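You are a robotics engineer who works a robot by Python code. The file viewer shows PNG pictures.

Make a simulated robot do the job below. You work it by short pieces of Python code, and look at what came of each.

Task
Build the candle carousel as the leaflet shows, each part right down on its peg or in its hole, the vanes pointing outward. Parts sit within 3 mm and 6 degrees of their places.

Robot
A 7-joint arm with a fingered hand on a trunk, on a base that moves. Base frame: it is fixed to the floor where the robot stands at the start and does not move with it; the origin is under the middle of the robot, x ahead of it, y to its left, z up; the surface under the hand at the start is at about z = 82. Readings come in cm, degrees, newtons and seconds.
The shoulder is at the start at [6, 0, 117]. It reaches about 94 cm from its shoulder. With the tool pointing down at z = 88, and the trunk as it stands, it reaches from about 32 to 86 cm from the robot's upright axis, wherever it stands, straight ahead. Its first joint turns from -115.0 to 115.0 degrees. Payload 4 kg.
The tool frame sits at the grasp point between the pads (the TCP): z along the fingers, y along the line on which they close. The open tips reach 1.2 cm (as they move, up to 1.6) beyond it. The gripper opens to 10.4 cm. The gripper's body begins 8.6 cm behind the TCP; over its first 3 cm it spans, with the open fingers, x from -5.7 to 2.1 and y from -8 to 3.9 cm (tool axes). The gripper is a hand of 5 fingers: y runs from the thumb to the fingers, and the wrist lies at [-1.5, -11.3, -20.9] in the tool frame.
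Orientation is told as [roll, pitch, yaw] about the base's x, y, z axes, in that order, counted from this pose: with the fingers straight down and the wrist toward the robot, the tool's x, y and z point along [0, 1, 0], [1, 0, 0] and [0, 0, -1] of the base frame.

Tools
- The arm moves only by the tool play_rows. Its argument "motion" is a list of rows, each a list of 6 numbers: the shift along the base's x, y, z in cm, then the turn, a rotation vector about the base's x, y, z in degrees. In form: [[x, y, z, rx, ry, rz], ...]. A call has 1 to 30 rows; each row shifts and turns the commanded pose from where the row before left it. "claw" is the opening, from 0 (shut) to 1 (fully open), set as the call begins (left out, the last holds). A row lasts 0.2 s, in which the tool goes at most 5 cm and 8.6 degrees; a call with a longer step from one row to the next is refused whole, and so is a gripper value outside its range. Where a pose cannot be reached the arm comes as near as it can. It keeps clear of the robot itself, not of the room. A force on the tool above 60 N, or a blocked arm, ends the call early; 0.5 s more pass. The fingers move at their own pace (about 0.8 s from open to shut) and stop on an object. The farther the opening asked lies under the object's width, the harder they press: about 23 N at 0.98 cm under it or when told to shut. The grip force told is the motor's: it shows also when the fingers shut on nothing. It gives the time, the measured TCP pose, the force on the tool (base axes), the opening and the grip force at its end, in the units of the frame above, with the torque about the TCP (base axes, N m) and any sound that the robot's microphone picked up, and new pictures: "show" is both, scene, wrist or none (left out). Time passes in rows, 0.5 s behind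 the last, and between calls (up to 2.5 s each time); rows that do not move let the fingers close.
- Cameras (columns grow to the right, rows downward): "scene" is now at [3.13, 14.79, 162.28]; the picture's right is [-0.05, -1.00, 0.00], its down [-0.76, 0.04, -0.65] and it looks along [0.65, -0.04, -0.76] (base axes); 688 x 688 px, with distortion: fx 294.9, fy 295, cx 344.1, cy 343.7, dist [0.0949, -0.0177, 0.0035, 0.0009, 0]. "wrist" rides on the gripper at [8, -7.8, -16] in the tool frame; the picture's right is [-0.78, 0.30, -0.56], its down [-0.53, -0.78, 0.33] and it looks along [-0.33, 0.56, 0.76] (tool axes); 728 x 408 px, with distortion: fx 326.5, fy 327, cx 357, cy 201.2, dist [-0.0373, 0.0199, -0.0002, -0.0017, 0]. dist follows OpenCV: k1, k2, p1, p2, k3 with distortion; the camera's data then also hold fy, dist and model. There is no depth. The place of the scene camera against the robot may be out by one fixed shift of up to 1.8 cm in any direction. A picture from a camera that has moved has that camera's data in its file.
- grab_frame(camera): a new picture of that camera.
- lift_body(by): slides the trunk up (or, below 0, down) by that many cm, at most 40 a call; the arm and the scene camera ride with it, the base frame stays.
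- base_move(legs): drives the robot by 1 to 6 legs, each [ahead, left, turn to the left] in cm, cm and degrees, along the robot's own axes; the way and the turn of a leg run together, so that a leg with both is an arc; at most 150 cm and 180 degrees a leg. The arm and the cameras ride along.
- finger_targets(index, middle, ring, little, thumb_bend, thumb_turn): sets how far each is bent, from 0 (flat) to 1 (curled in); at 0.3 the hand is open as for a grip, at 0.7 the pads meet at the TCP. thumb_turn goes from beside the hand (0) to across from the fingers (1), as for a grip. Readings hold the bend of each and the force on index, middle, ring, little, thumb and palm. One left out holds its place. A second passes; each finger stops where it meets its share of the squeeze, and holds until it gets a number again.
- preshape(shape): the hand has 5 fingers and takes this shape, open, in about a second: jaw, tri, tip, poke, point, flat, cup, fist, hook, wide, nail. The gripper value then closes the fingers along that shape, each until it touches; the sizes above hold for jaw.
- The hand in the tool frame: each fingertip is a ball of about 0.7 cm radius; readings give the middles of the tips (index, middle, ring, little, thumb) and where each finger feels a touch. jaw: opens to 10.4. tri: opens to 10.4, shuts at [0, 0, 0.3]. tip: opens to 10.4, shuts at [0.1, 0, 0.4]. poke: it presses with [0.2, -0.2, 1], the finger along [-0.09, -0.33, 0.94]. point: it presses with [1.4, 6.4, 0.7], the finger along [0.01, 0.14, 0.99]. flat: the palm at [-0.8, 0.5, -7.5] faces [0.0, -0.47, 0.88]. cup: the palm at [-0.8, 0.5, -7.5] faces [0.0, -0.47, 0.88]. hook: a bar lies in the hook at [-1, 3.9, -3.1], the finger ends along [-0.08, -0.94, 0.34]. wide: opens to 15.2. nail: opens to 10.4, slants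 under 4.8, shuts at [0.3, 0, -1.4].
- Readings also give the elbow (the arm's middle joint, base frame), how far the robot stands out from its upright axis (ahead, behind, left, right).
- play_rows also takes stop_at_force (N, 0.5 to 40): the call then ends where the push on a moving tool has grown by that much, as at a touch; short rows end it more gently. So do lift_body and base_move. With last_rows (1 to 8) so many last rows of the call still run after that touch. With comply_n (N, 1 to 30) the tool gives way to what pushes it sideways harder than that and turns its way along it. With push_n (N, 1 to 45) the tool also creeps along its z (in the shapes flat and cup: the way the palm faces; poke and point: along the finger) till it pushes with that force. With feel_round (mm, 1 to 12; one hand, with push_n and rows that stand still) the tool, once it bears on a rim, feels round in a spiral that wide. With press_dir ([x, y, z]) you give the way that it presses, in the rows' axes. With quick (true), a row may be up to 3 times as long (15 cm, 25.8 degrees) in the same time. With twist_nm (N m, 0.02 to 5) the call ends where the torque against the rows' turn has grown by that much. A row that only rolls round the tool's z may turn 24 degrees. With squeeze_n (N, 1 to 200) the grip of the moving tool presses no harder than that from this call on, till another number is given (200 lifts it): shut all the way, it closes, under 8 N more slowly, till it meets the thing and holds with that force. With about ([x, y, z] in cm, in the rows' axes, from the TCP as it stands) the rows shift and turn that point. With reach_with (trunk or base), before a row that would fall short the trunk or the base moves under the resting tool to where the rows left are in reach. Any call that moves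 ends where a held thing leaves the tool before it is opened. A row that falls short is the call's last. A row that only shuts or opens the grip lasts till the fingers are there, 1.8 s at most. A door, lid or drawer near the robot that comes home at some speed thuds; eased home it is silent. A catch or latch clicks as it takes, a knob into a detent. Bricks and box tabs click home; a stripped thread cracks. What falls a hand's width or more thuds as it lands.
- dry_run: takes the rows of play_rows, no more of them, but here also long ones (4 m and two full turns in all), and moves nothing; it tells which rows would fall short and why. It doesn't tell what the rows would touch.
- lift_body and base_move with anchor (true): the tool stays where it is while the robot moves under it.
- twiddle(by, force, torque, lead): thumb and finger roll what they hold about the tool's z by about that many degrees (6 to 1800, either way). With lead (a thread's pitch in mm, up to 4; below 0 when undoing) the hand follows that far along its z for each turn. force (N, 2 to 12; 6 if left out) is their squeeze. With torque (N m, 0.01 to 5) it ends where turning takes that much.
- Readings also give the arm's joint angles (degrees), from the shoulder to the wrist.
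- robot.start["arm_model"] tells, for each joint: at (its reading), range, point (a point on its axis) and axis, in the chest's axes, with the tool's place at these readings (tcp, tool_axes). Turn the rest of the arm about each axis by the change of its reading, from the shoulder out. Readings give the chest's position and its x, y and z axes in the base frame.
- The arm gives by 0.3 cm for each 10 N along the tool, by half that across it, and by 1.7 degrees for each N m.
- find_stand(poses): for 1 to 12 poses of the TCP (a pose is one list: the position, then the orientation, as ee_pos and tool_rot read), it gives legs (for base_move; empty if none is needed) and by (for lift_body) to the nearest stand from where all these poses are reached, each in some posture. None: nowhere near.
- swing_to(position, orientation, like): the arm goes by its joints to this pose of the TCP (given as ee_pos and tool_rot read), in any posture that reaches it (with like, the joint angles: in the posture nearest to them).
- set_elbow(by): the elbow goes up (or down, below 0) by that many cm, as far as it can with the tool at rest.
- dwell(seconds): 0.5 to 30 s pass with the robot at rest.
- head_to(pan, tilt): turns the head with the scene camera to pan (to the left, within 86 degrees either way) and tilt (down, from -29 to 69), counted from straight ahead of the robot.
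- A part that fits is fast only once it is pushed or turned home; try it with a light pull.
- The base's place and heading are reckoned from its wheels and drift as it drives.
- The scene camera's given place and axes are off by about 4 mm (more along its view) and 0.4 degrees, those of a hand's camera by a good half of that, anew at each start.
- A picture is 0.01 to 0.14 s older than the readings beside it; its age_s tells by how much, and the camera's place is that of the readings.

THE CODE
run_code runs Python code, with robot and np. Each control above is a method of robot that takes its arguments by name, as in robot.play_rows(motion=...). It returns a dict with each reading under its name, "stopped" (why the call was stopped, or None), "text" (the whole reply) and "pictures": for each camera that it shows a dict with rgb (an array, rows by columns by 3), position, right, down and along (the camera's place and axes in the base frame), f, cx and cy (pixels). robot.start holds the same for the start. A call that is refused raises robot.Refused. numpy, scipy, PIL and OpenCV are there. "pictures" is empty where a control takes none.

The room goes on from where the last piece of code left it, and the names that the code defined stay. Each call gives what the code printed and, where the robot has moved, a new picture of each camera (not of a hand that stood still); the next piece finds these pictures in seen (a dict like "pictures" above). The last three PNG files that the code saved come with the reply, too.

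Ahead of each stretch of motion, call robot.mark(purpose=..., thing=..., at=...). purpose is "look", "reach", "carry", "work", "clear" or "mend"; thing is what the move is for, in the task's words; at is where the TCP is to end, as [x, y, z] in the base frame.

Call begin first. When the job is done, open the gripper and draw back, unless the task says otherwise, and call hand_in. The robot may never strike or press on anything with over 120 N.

Request:
begin()

```text
The code runs in /workdir/runs/start0.
time_s: 0.0
ee_pos: [42.48, -22.51, 117.09]
tool_rot: [0.0, 0.0, 0.0]
wrist_force: [-0.2, 0.1, -0.6]
moment: [0.02, 0.02, 0.0]
finger_gap: 10.38
grasp_force: 0.0
shape: jaw
bend: [0.3, 0.3, 0.3, 0.3, 0.3, 0.97]
finger forces: [0.1, 0.0, 0.1, 0.1, 0.1, 0.0]
fingertips: [[0.65, 5.83, 0.3], [-1.14, 5.85, 0.47], [-2.87, 5.93, -0.05], [-4.31, 5.7, -1.92], [-0.02, -5.92, 0.23]]
joint angles: [37.3, 4.1, -6.8, 109.2, 37.2, 44.7, -65.9]
elbow: [8.09, -1.27, 152.06]
trunk travel left (down, up): [-75.0, 24.0]
robot x, y, heading: [-0.0, 0.15, -0.1]
stands out: [50.0, 27.6, 27.6, 29.7]
chest position: [0.18, -0.02, 116.98]
chest axes: [[1.0, 0.0, -0.0007], [0.0, 1.0, -0.0001], [0.0007, 0.0001, 1.0]]
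head pan, tilt: [-3.1, 49.2]
at 0 s; pictures: scene, wrist
```

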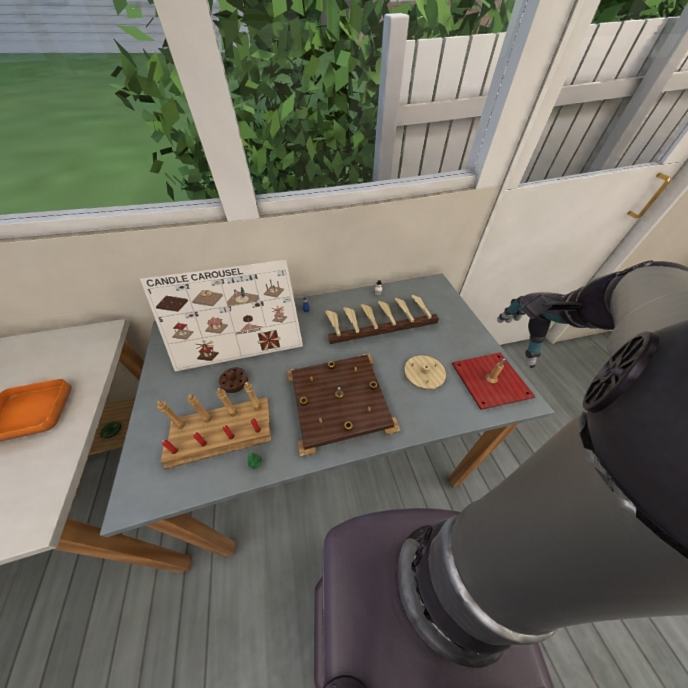

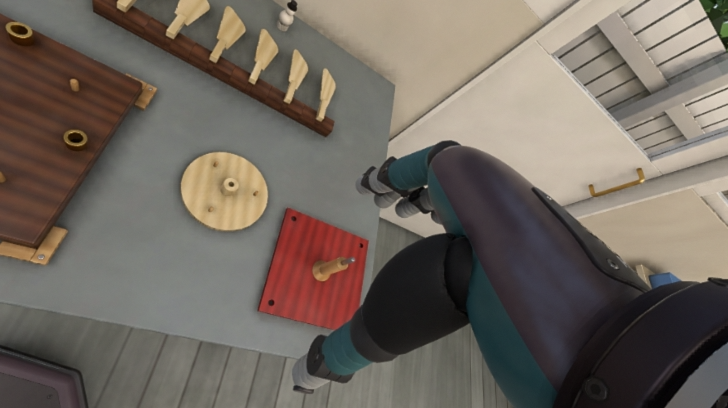

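```python
from PIL import Image
import cv2, json
s=robot.start
print(s.keys())
for k,v in s['pictures'].items():
    print(k,{a:(b if a!='rgb' else b.shape) for a,b in v.items()})
print(s['arm_model'])
def crop(pic,box,scale,name):
    im=Image.fromarray(pic['rgb'] if isinstance(pic,dict) else pic).crop(box)
    im=im.resize((int(im.width*scale),int(im.height*scale)),Image.LANCZOS); im.save(name); return im
sc0=s['pictures']['scene']; wr0=s['pictures']['wrist']
crop(sc0,(130,250,320,380),7,'a.png')
crop(sc0,(140,340,350,490),6,'b.png')
crop(sc0,(280,270,550,470),5,'c.png')
```

```text
dict_keys(['stopped', 'text', 'time_s', 'ee_pos', 'tool_rot', 'wrist_force', 'moment', 'finger_gap', 'grasp_force', 'shape', 'bend', 'finger forces', 'fingertips', 'joint angles', 'elbow', 'trunk travel left (down, up)', 'robot x, y, heading', 'stands out', 'chest position', 'chest axes', 'head pan, tilt', 'pictures', 'arm_model'])
scene {'position': array([  3.13,  14.79, 162.28]), 'right': array([-5.490e-02, -9.985e-01,  1.000e-04]), 'down': array([-0.7567,  0.0415, -0.6524]), 'along': array([ 0.6514, -0.0359, -0.7579]), 'f': 294.9, 'cx': 344.1, 'cy': 343.7, 'fy': 295.0, 'dist': array([ 0.0949, -0.0177,  0.0035,  0.0009,  0.    ]), 'model': 'radial', 'age_s': 0.025, 'rgb': (688, 688, 3)}
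wrist {'position': array([ 34.64, -14.37, 133.1 ]), 'right': array([ 0.2967, -0.7761,  0.5565]), 'down': array([-0.7765, -0.5353, -0.3325]), 'along': array([ 0.5559, -0.3334, -0.7614]), 'f': 326.5, 'cx': 357.0, 'cy': 201.2, 'fy': 327.0, 'dist': array([-0.0373,  0.0199, -0.0002, -0.0017,  0.    ]), 'model': 'radial', 'age_s': 0.016, 'rgb': (408, 728, 3)}
{'at': [37.33, 4.1, -6.79, 109.19, 37.23, 44.68, -65.86], 'range': [[-112.0, 112.0], [-18.0, 155.0], [-147.0, 147.0], [2.0, 152.0], [-164.0, 164.0], [-115.0, 115.0], [-172.0, 172.0]], 'point': [[5.93, -0.01, -9.98], [5.92, -0.01, 0.02], [6.51, -0.46, 10.49], [7.88, -1.53, 34.93], [15.25, -8.71, 30.51], [30.9, -23.99, 21.12], [35.12, -23.99, 15.54]], 'axis': [[0.0007, 0.0001, -1.0], [0.6064, 0.7952, 0.0005], [0.0561, -0.0434, 0.9975], [0.6959, 0.7181, -0.0079], [0.6577, -0.6418, -0.3944], [0.7285, 0.4089, 0.5496], [0.6023, -0.0001, -0.7983]], 'slides': [False, False, False, False, False, False, False], 'tcp': [42.26, -22.49, 0.21], 'tool_axes': [[0.0002, 1.0, 0.0], [1.0, -0.0002, 0.0006], [0.0006, 0.0, -1.0]]}
at 0 s; pictures: a.png, b.png, c.png
```

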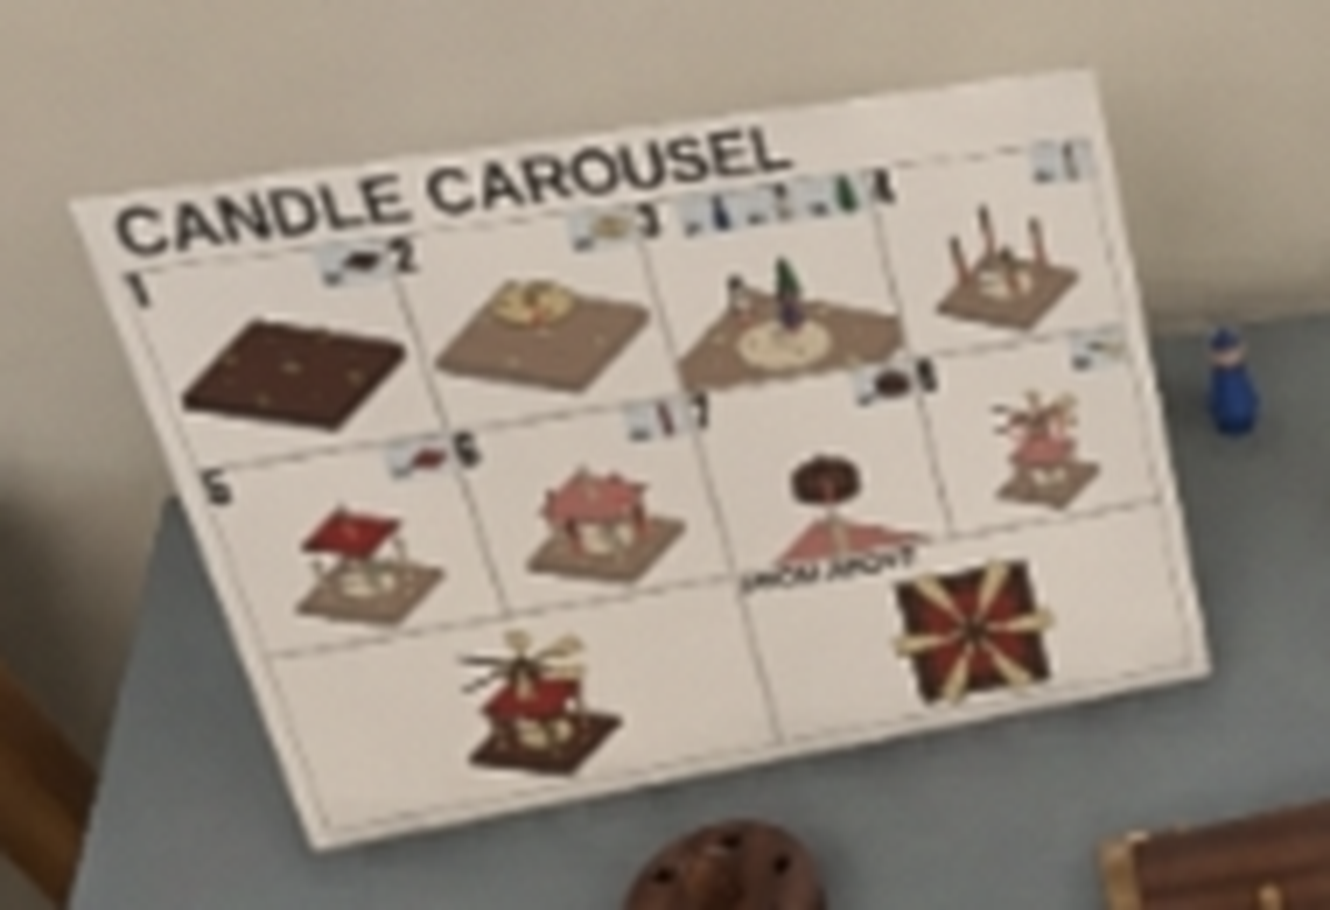

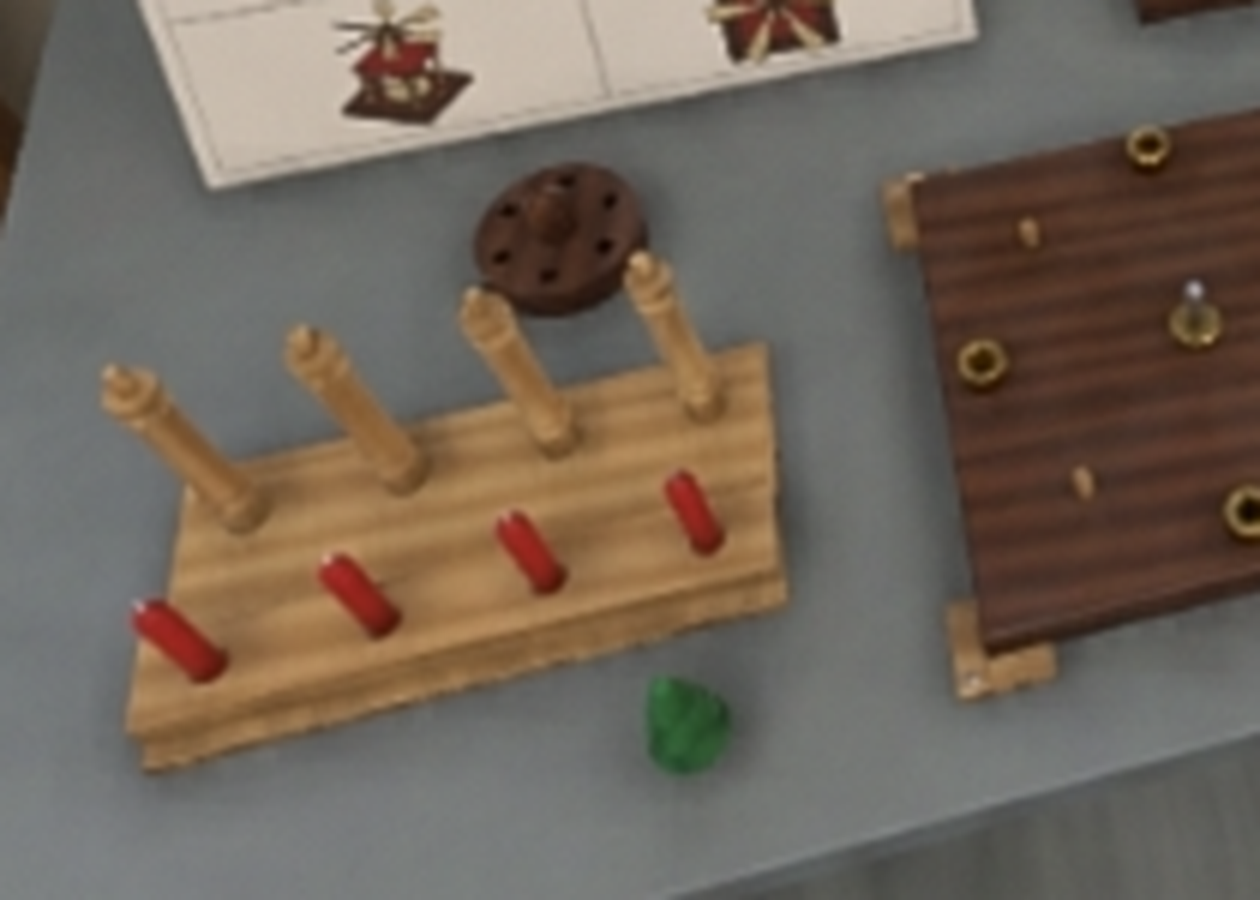

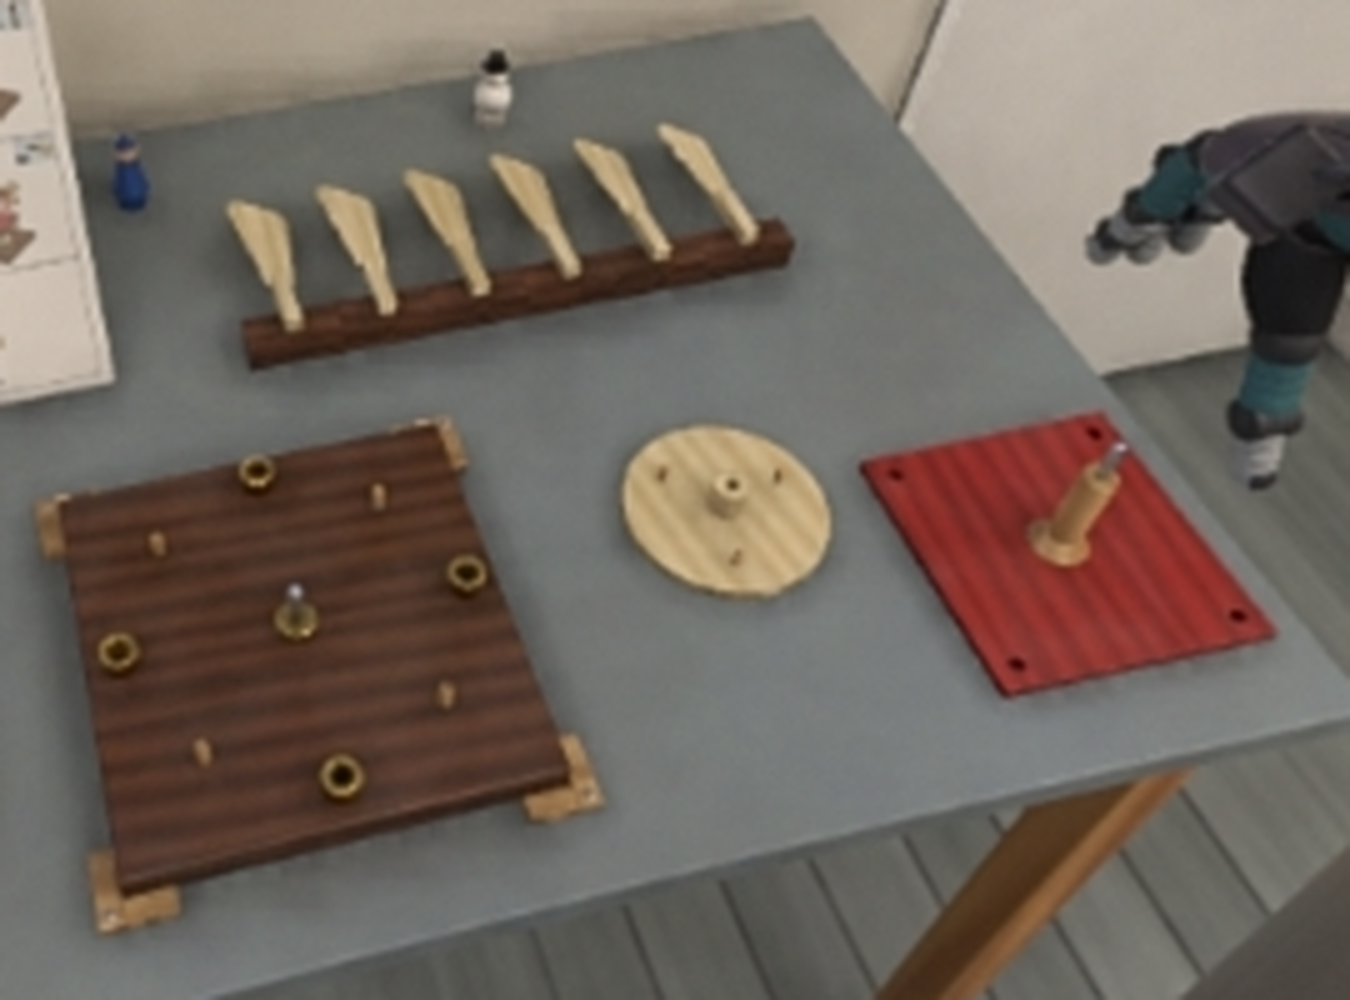

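```python
import time
from scipy.spatial.transform import Rotation as Rot
from scipy.optimize import least_squares
def Kof(p): return np.array([[p['f'],0,p['cx']],[0,p['fy'],p['cy']],[0,0,1.]])
def Rof(p):
    R=np.stack([p['right'],p['down'],p['along']],1)
    u,_,vt=np.linalg.svd(R); return u@vt
def ray(p,uv):
    n=cv2.undistortPointsIter(np.array([[uv]],float),Kof(p),np.array(p['dist']),None,None,(3,50,1e-9))[0,0]
    d=Rof(p)@np.array([n[0],n[1],1]); return np.array(p['position'],float),d/np.linalg.norm(d)
def atz(p,uv,z):
    o,d=ray(p,uv); return o+d*(z-o[2])/d[2]
def proj(p,X):
    X=np.atleast_2d(np.array(X,float)); c=(X-np.array(p['position']))@Rof(p)
    uv,_=cv2.projectPoints(c,np.zeros(3),np.zeros(3),Kof(p),np.array(p['dist'])); return uv[:,0]
def tri(obs):
    A=np.zeros((3,3));b=np.zeros(3)
    for p,uv in obs:
        o,d=ray(p,uv);M=np.eye(3)-np.outer(d,d);A+=M;b+=M@o
    X=np.linalg.solve(A,b)
    return X,[np.round(proj(p,X)[0]-uv,1) for p,uv in obs]
def stack(cam,n=6):
    ps=[]
    for i in range(n):
        r=robot.grab_frame(camera=cam); ps.append(r['pictures'][cam])
    q=dict(ps[-1]); q['rgb']=np.clip(np.mean([p['rgb'].astype(float) for p in ps],0)+.5,0,255).astype(np.uint8); return q
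np.set_printoptions(precision=2,suppress=True,linewidth=150)
from PIL import ImageDraw
def zoom(p,box,scale,name,marks=None,grid=10,gain=1):
    a=p['rgb']
    if gain!=1: a=np.clip(255*(a/255.)**(1/gain),0,255).astype(np.uint8)
    im=Image.fromarray(a).crop(box); im=im.resize((int(im.width*scale),int(im.height*scale)),Image.BICUBIC)
    d=ImageDraw.Draw(im)
    if grid:
        for u in range((box[0]//grid+1)*grid,box[2],grid):
            x=(u-box[0]+.5)*scale; d.line([x,0,x,8],fill=(255,255,0)); d.text((x+2,8),str(u),fill=(255,255,0))
        for v in range((box[1]//grid+1)*grid,box[3],grid):
            y=(v-box[1]+.5)*scale; d.line([0,y,8,y],fill=(255,255,0)); d.text((10,y-4),str(v),fill=(255,255,0))
    if marks is not None:
        for u,v in marks:
            x=(u-box[0]+.5)*scale;y=(v-box[1]+.5)*scale; d.ellipse([x-2,y-2,x+2,y+2],fill=(0,255,255))
    im.save(name); return im
t=time.time(); sc0=stack('scene'); wr0=stack('wrist'); print(time.time()-t)
zoom(wr0,(0,0,400,200),4,'a.png',grid=20)
zoom(wr0,(160,130,400,350),5,'b.png')
zoom(sc0,(135,255,310,375),8,'c.png')
```

```text
10.343542337417603
at 0 s; pictures: a.png, b.png, c.png
```

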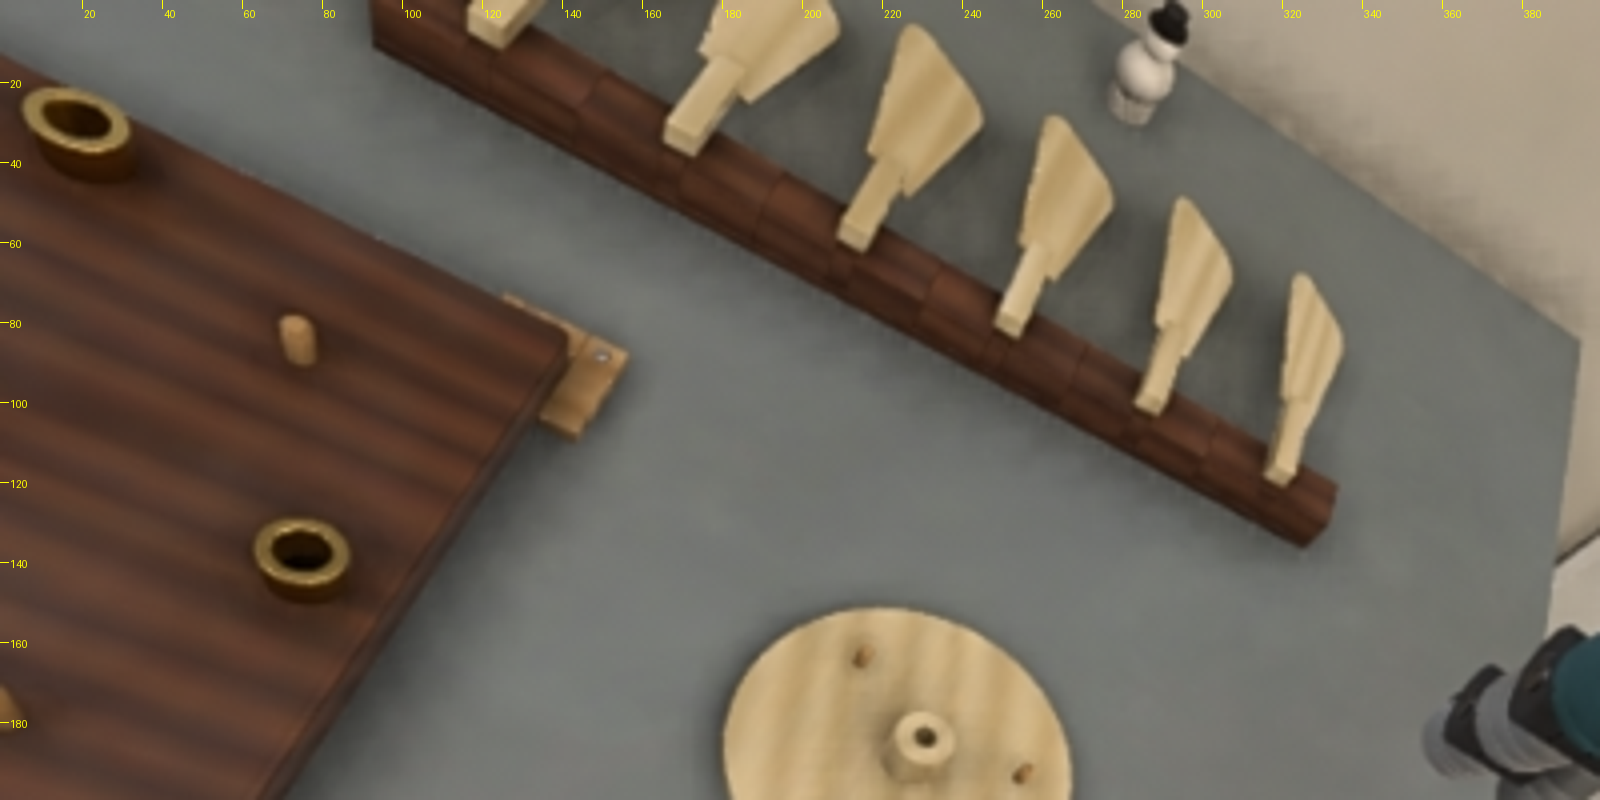

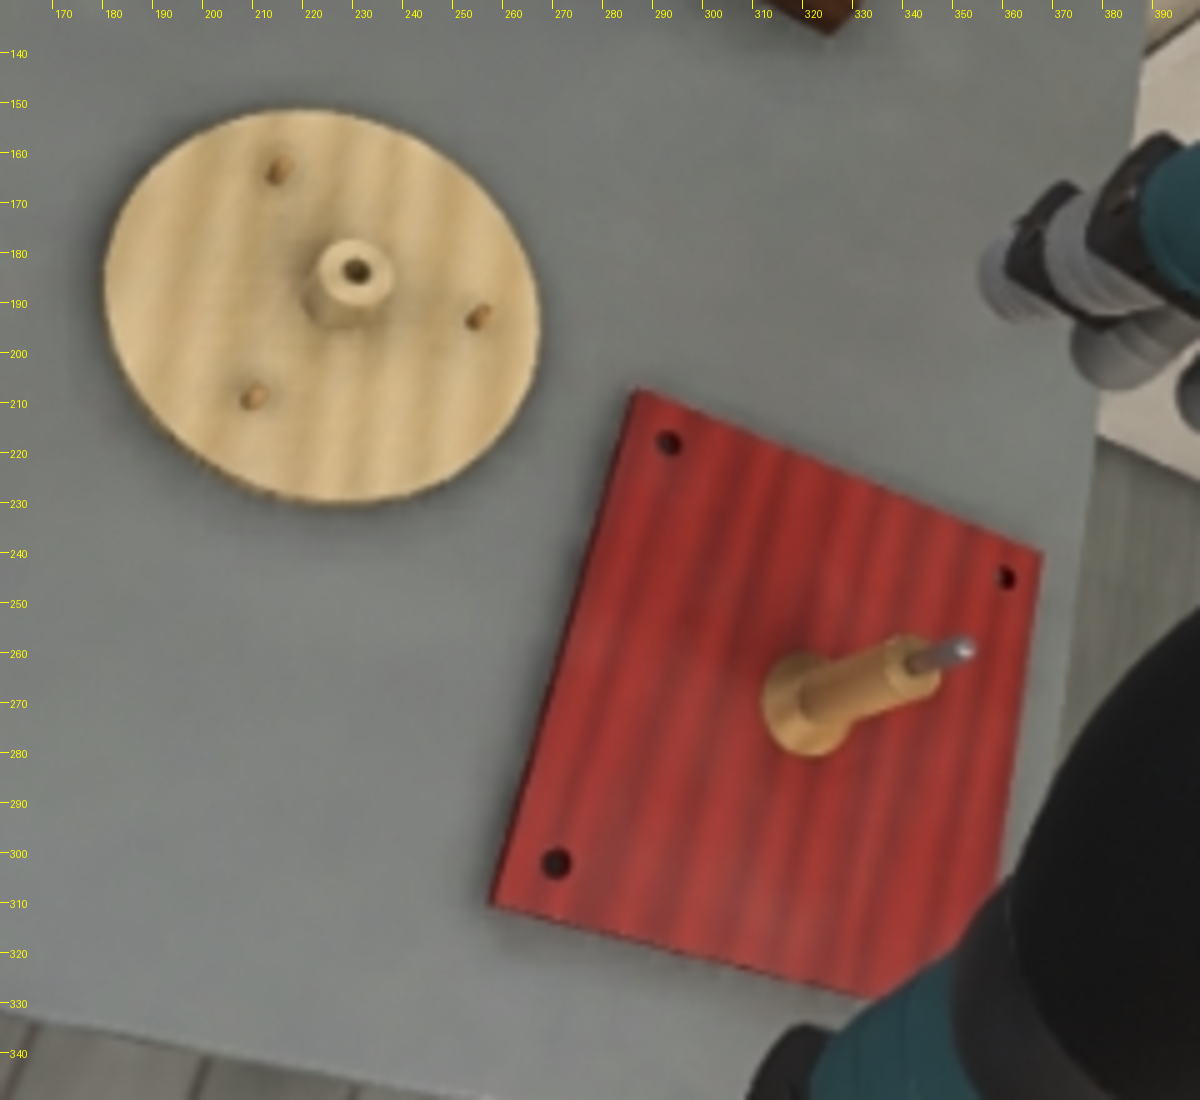

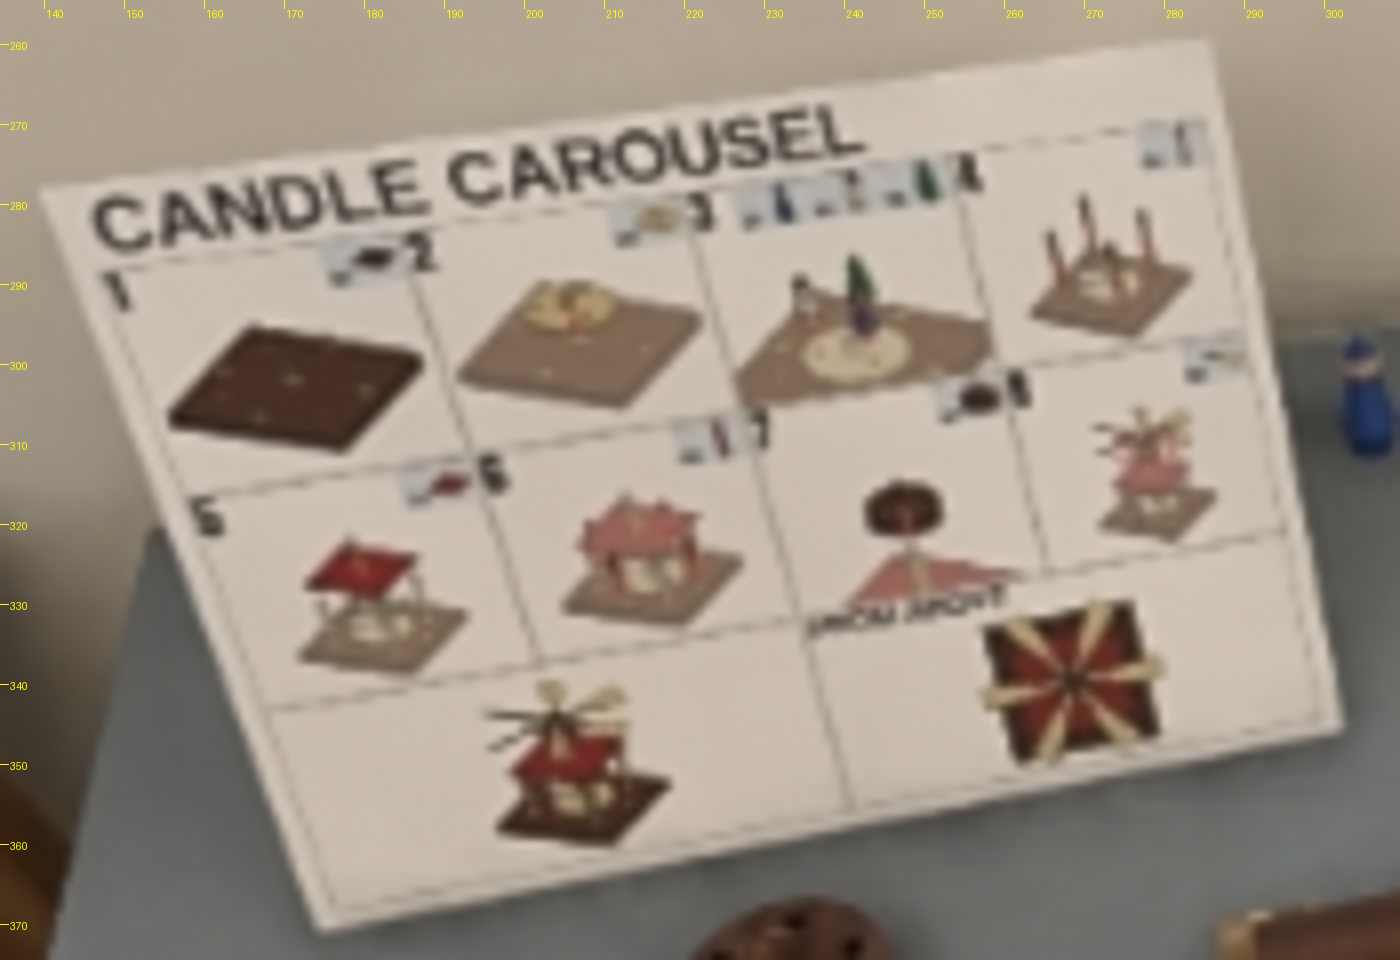

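```python
pairs={'dischole':((425.7,366.3),(231,183.7)),'roofFL':((458.7,364.1),(293.3,218)),'roofFR':((498.3,356.1),(361,245)),'roofNL':((482.9,402.3),(271,302)),'roofpin':((503.5,359.3),(352.5,259.5)),'cupR':((372.7,384.3),(75,137)),'cupF':((330.7,363.7),(18.7,29.3)),'pegFR':((355.1,367.1),(73.5,80)),'tablecorner':((441.5,272.8),(394.5,84.5)),'snowhat':((378.8,280.8),(292,2))}
for k,(a,b) in pairs.items(): print(k,*tri([(sc0,a),(wr0,b)]))
def ortho(p,xr,yr,z,res,name=None,gain=1,marks=None,grid=5):
    xs=np.arange(xr[1],xr[0],-res); ys=np.arange(yr[1],yr[0],-res)
    X,Y=np.meshgrid(xs,ys,indexing='ij'); P=np.stack([X.ravel(),Y.ravel(),np.full(X.size,z)],1)
    uv=projf(p,P).reshape(X.shape+(2,)).astype(np.float32)
    a=cv2.remap(p['rgb'],uv[...,0],uv[...,1],cv2.INTER_CUBIC)
    if gain!=1: a=np.clip(255*(a/255.)**(1/gain),0,255).astype(np.uint8)
    if name:
        im=Image.fromarray(a); d=ImageDraw.Draw(im)
        for x in np.arange(np.ceil(xr[0]/grid)*grid,xr[1],grid):
            r=(xr[1]-x)/res; d.line([0,r,10,r],fill=(255,255,0)); d.text((12,r-4),'%g'%x,fill=(255,255,0))
        for y in np.arange(np.ceil(yr[0]/grid)*grid,yr[1],grid):
            c=(yr[1]-y)/res; d.line([c,0,c,10],fill=(255,255,0)); d.text((c+2,10),'%g'%y,fill=(255,255,0))
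        if marks is not None:
            for m in marks:
                r=(xr[1]-m[0])/res;c=(yr[1]-m[1])/res; d.ellipse([c-2,r-2,c+2,r+2],fill=(0,255,255))
        im.save(name)
    return a
def projf(p,X):
    c=(np.atleast_2d(X)-np.array(p['position']))@Rof(p)
    z=np.where(c[:,2]>0.1,c[:,2],np.nan)
    x=c[:,0]/z;y=c[:,1]/z;r2=x*x+y*y;k1,k2,p1,p2,k3=p['dist']
    s=1+k1*r2+k2*r2*r2+k3*r2**3
    bad=~(r2<3.2)
    u=p['f']*(x*s+2*p1*x*y+p2*(r2+2*x*x))+p['cx']; v=p['fy']*(y*s+p1*(r2+2*y*y)+2*p2*x*y)+p['cy']
    u[bad]=-1000;v[bad]=-1000
    return np.stack([u,v],1)
ortho(sc0,(20,105),(-50,75),82,0.08,'a.png')
```

```text
dischole [ 58.88 -14.63  84.74] [array([-0.2, -0.3]), array([-0.1,  0.7])]
roofFL [ 60.45 -26.23  83.  ] [array([-0.1, -0.1]), array([0. , 0.4])]
roofFR [ 63.69 -40.76  82.19] [array([0.1, 0.1]), array([-0.1, -0.2])]
roofNL [ 46.48 -29.09  82.52] [array([-0.1, -0. ]), array([0. , 0.1])]
roofpin [ 55.48 -35.39  91.39] [array([0.2, 0.1]), array([-0.1, -0.3])]
cupR [52.33  3.48 85.96] [array([-0.5, -0.9]), array([-0.4,  2.4])]
cupF [60.73 16.03 86.19] [array([-0.3, -1. ]), array([-0.8,  2.7])]
pegFR [58.7   8.31 86.39] [array([-0.3, -0.8]), array([-0.5,  2. ])]
tablecorner [112.47 -35.08  81.29] [array([ 0. , -0.1]), array([-0.1,  0.1])]
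snowhat [98.56 -4.36 89.12] [array([ 0.1, -0.3]), array([-0.5,  0.5])]
at 0 s; pictures: a.png
```

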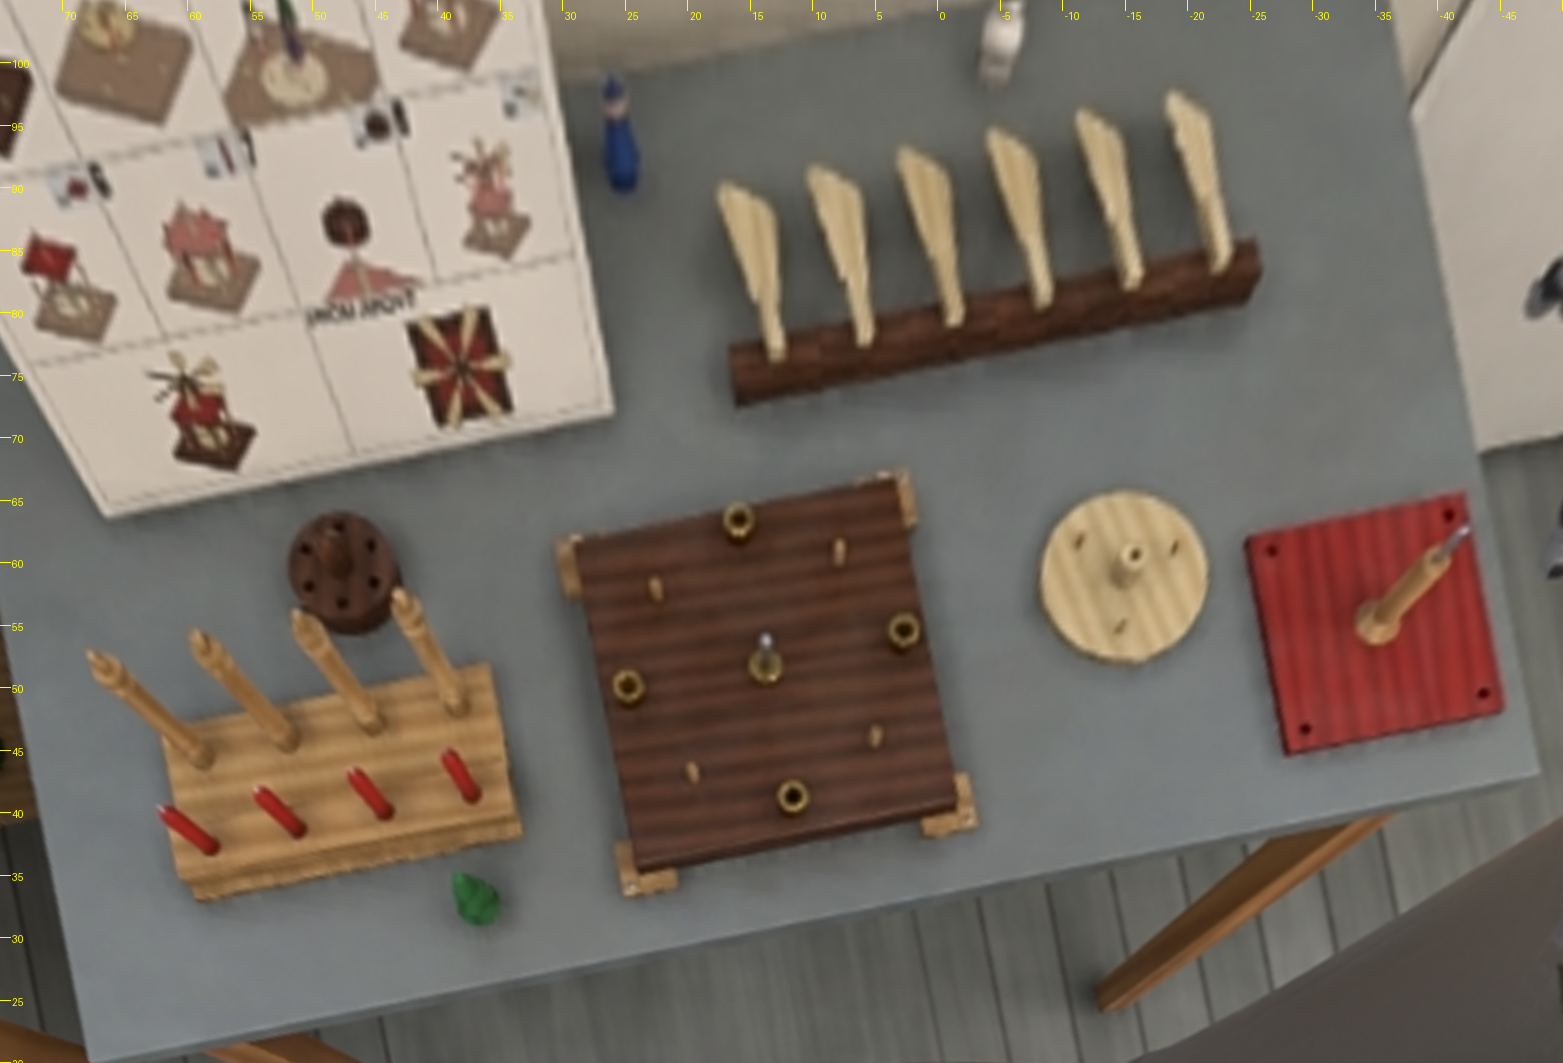

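```python
for z in (20,30,40,60,80,90,100):
    print(z,atz(sc0,(380,510),z),atz(sc0,(430,507),z),atz(sc0,(322,560),z),'|',atz(wr0,(5,347),z),atz(wr0,(70,369),z),atz(wr0,(87,400),z))
R0=np.array([[0,1,0],[1,0,0],[0,0,-1.]]).T
def Rt(rpy): return Rot.from_euler('xyz',rpy,degrees=True).as_matrix()@R0
def rpy_of(R): return Rot.from_matrix(R@R0.T).as_euler('xyz',degrees=True)
am=robot.start['arm_model']
AP=np.array(am['point']);AA=np.array(am['axis']);AA/=np.linalg.norm(AA,axis=1)[:,None];Q0=np.array(am['at']);QR=np.array(am['range'])
TC0=np.array(am['tcp']);TR0=np.array(am['tool_axes']).T
def fk(q):
    R=np.eye(3);t=np.zeros(3);pts=[]
    for i in range(7):
        pts.append(R@AP[i]+t)
        Ri=Rot.from_rotvec(AA[i]*np.radians(q[i]-Q0[i])).as_matrix()
        t=t+R@(AP[i]-Ri@AP[i]);R=R@Ri
    return R@TC0+t,R@TR0,np.array(pts)
P=[[59,-14.7,85,0,0,11],[50.5,14,88,0,0,11],[98,-4,86,0,0,0],[90,25,86,0,0,11],[32,37,86,0,0,45],[43,57,94,0,0,45],[55,-35,88,0,0,0],[74,13,86,0,0,101],[81,-21,86,0,0,101]]
for p in P:
    r=robot.find_stand(poses=[p]); print(p,r['text'])
print(robot.find_stand(poses=P))
```

```text
20 [32.81 -1.92 20.  ] [ 33.08 -23.06  20.  ] [17.99 22.41 20.  ] | [25.96  5.67 20.  ] [25.74 -8.16 20.  ] [ 21.09 -15.48  20.  ]
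30 [30.73 -0.75 30.  ] [ 30.98 -20.4   30.  ] [16.95 21.87 30.  ] | [26.72  3.9  30.  ] [26.52 -8.71 30.  ] [ 22.29 -15.38  30.  ]
40 [28.64  0.43 40.  ] [ 28.87 -17.74  40.  ] [15.91 21.34 40.  ] | [27.49  2.13 40.  ] [27.31 -9.26 40.  ] [ 23.48 -15.28  40.  ]
60 [24.47  2.78 60.  ] [ 24.66 -12.42  60.  ] [13.82 20.27 60.  ] | [29.03 -1.42 60.  ] [ 28.89 -10.36  60.  ] [ 25.88 -15.08  60.  ]
80 [20.3   5.13 80.  ] [20.45 -7.1  80.  ] [11.73 19.2  80.  ] | [30.56 -4.96 80.  ] [ 30.46 -11.46  80.  ] [ 28.28 -14.89  80.  ]
90 [18.21  6.3  90.  ] [18.35 -4.44 90.  ] [10.68 18.66 90.  ] | [31.33 -6.73 90.  ] [ 31.25 -12.    90.  ] [ 29.48 -14.79  90.  ]
100 [ 16.12   7.48 100.  ] [ 16.24  -1.78 100.  ] [  9.64  18.12 100.  ] | [ 32.1  -8.5 100. ] [ 32.03 -12.55 100.  ] [ 30.67 -14.69 100.  ]
[59, -14.7, 85, 0, 0, 11] legs: []
by: 0.0
[50.5, 14, 88, 0, 0, 11] legs: []
by: 0.0
[98, -4, 86, 0, 0, 0] legs: [[30.0, 0.0, 0.0]]
by: 0.0
[90, 25, 86, 0, 0, 11] legs: [[22.5, 0.0, 0.0]]
by: 0.0
[32, 37, 86, 0, 0, 45] legs: []
by: 0.0
[43, 57, 94, 0, 0, 45] legs: []
by: 0.0
[55, -35, 88, 0, 0, 0] legs: []
by: 0.0
[74, 13, 86, 0, 0, 101] legs: [[22.5, 0.0, 0.0]]
by: 0.0
[81, -21, 86, 0, 0, 101] legs: [[30.0, -7.5, 0.0]]
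by: 0.0
{'stopped': None, 'text': 'legs: [[22.5, -7.5, 0.0]]\nby: -10.0', 'legs': [[22.5, -7.5, 0.0]], 'by': -10.0, 'pictures': {}}
at 0 s; pictures: scene, wrist
```

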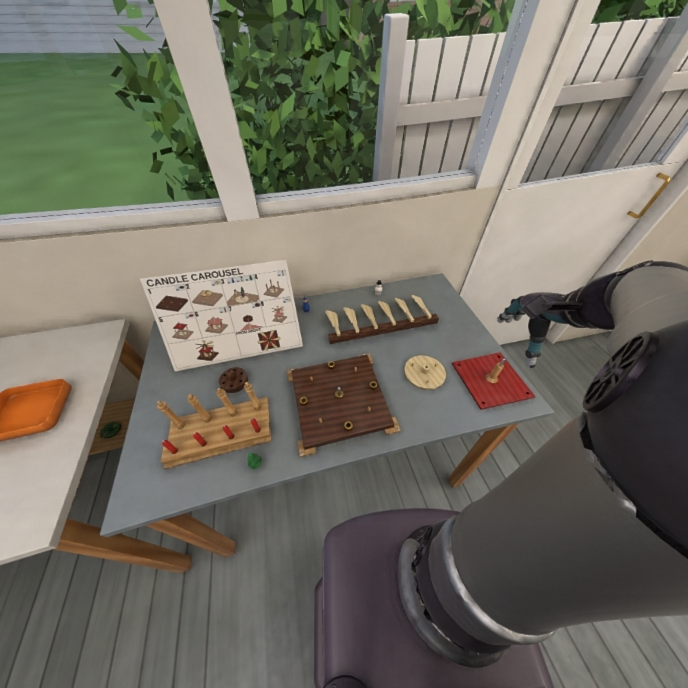

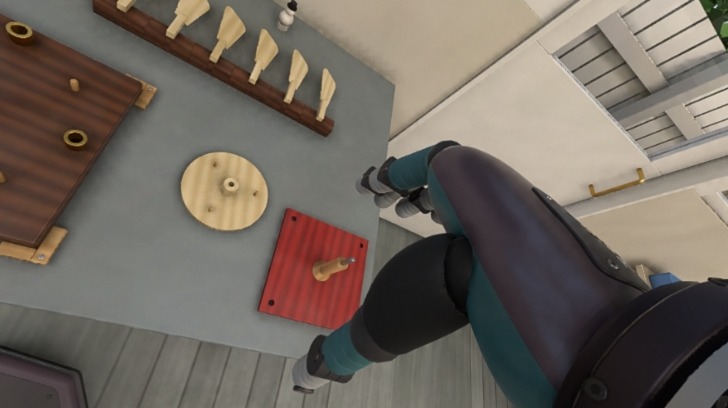

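```python
robot.mark(purpose="look",thing="room between the trunk and the table",at=[42.5,-22.5,117.1])
r=robot.head_to(pan=-3,tilt=69); print(r['text'])
sc1=stack('scene')
print({a:b for a,b in sc1.items() if a!='rgb'})
zoom(sc1,(200,250,688,688),2.5,'a.png',grid=50,gain=1.4)
```

```text
time_s: 1.2
ee_pos: [42.46, -22.5, 117.05]
tool_rot: [0.0, 0.1, 0.0]
wrist_force: [-0.6, -0.1, 0.3]
moment: [-0.03, 0.01, 0.02]
finger_gap: 10.38
grasp_force: 0.1
shape: jaw
bend: [0.3, 0.3, 0.3, 0.3, 0.3, 0.97]
finger forces: [0.1, 0.0, 0.0, 0.0, 0.0, 0.1]
fingertips: [[0.65, 5.83, 0.3], [-1.14, 5.85, 0.47], [-2.87, 5.93, -0.05], [-4.31, 5.7, -1.92], [-0.02, -5.92, 0.23]]
joint angles: [37.3, 4.1, -6.8, 109.2, 37.2, 44.6, -65.9]
elbow: [8.09, -1.27, 152.06]
trunk travel left (down, up): [-75.0, 24.0]
robot x, y, heading: [-0.0, 0.15, -0.1]
stands out: [50.0, 27.6, 27.6, 29.7]
chest position: [0.18, -0.02, 116.98]
chest axes: [[1.0, 0.0, -0.0007], [0.0, 1.0, -0.0001], [0.0007, 0.0001, 1.0]]
head pan, tilt: [-2.9, 68.6]
{'position': array([  0.41,  14.97, 159.66]), 'right': array([-0.05, -1.  ,  0.  ]), 'down': array([-0.93,  0.05, -0.36]), 'along': array([ 0.36, -0.02, -0.93]), 'f': 294.9, 'cx': 344.1, 'cy': 343.7, 'fy': 295.0, 'dist': array([ 0.09, -0.02,  0.  ,  0.  ,  0.  ]), 'model': 'radial', 'age_s': 0.025}
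at 1 s; pictures: scene, wrist, a.png
```

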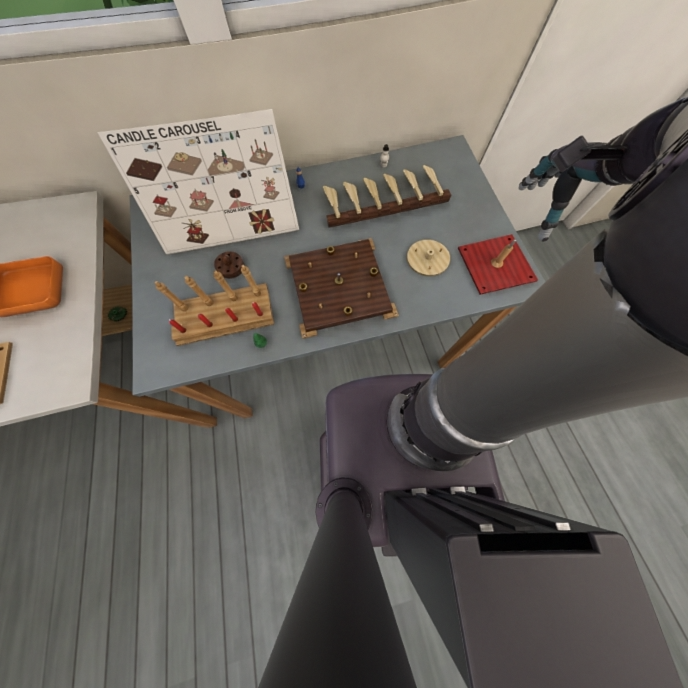

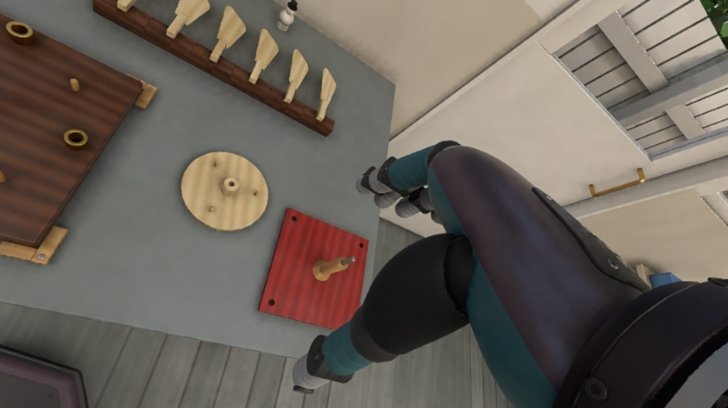

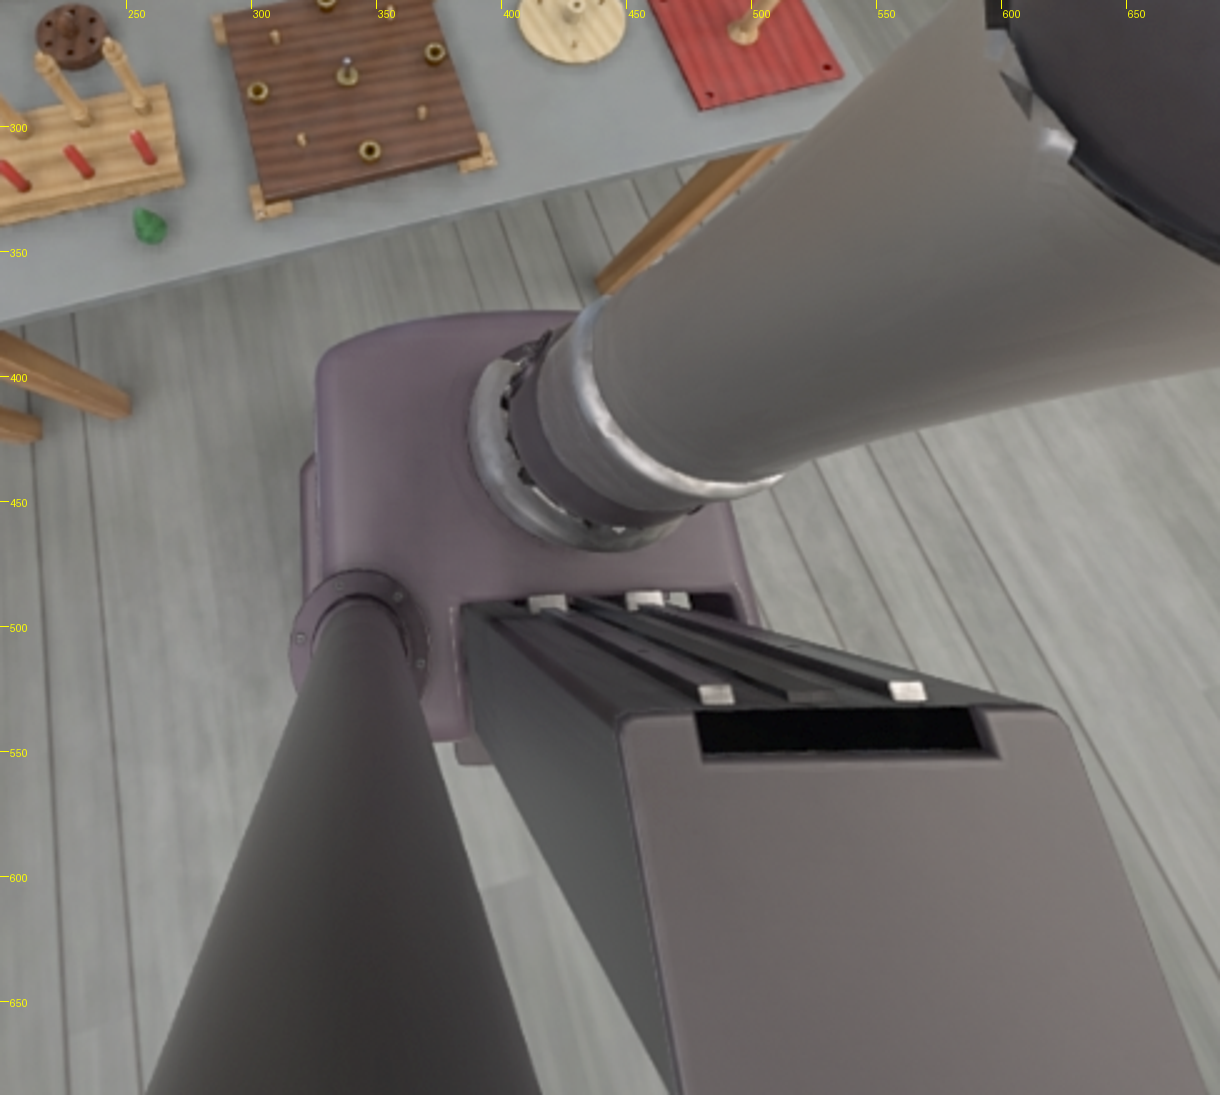

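```python
zoom(sc1,(400,280,560,400),8,'a.png',grid=10,gain=1.3)
zoom(wr0,(0,280,330,408),4.5,'b.png',grid=20,gain=1.5)
zoom(sc1,(90,100,320,265),7,'c.png')
print('leg foot R',atz(sc1,(440,366),0),atz(sc0,(453,486),0))
print('leg foot L',atz(sc1,(250,414),0),atz(sc0,(232,550),0))
for z in (90,95,100,105):
    print(z,'mast',atz(sc1,(384,491),z),atz(sc1,(495,487),z),'carr front',atz(sc1,(420,374),z),atz(sc1,(326,395),z),atz(sc0,(322,545),z),'post',atz(sc1,(343,505),z))
```

```text
leg foot R [ 46.69 -41.05   0.  ] [ 45.92 -42.2    0.  ]
leg foot L [25.82 63.09  0.  ] [26.28 62.89  0.  ]
90 mast [-5.56  6.99 90.  ] [ -5.49 -15.79  90.  ] carr front [18.82 -4.37 90.  ] [14.82 18.51 90.  ] [12.96 18.66 90.  ] post [-7.62 15.62 90.  ]
95 mast [-5.13  7.56 95.  ] [ -5.07 -13.58  95.  ] carr front [17.5  -2.98 95.  ] [13.78 18.26 95.  ] [12.28 18.39 95.  ] post [-7.05 15.57 95.  ]
100 mast [ -4.7    8.13 100.  ] [ -4.64 -11.38 100.  ] carr front [ 16.17  -1.59 100.  ] [ 12.75  18.   100.  ] [ 11.6   18.12 100.  ] post [ -6.47  15.52 100.  ]
105 mast [ -4.27   8.71 105.  ] [ -4.22  -9.17 105.  ] carr front [ 14.85  -0.2  105.  ] [ 11.72  17.75 105.  ] [ 10.92  17.86 105.  ] post [ -5.89  15.48 105.  ]
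at 1 s; pictures: a.png, b.png, c.png
```

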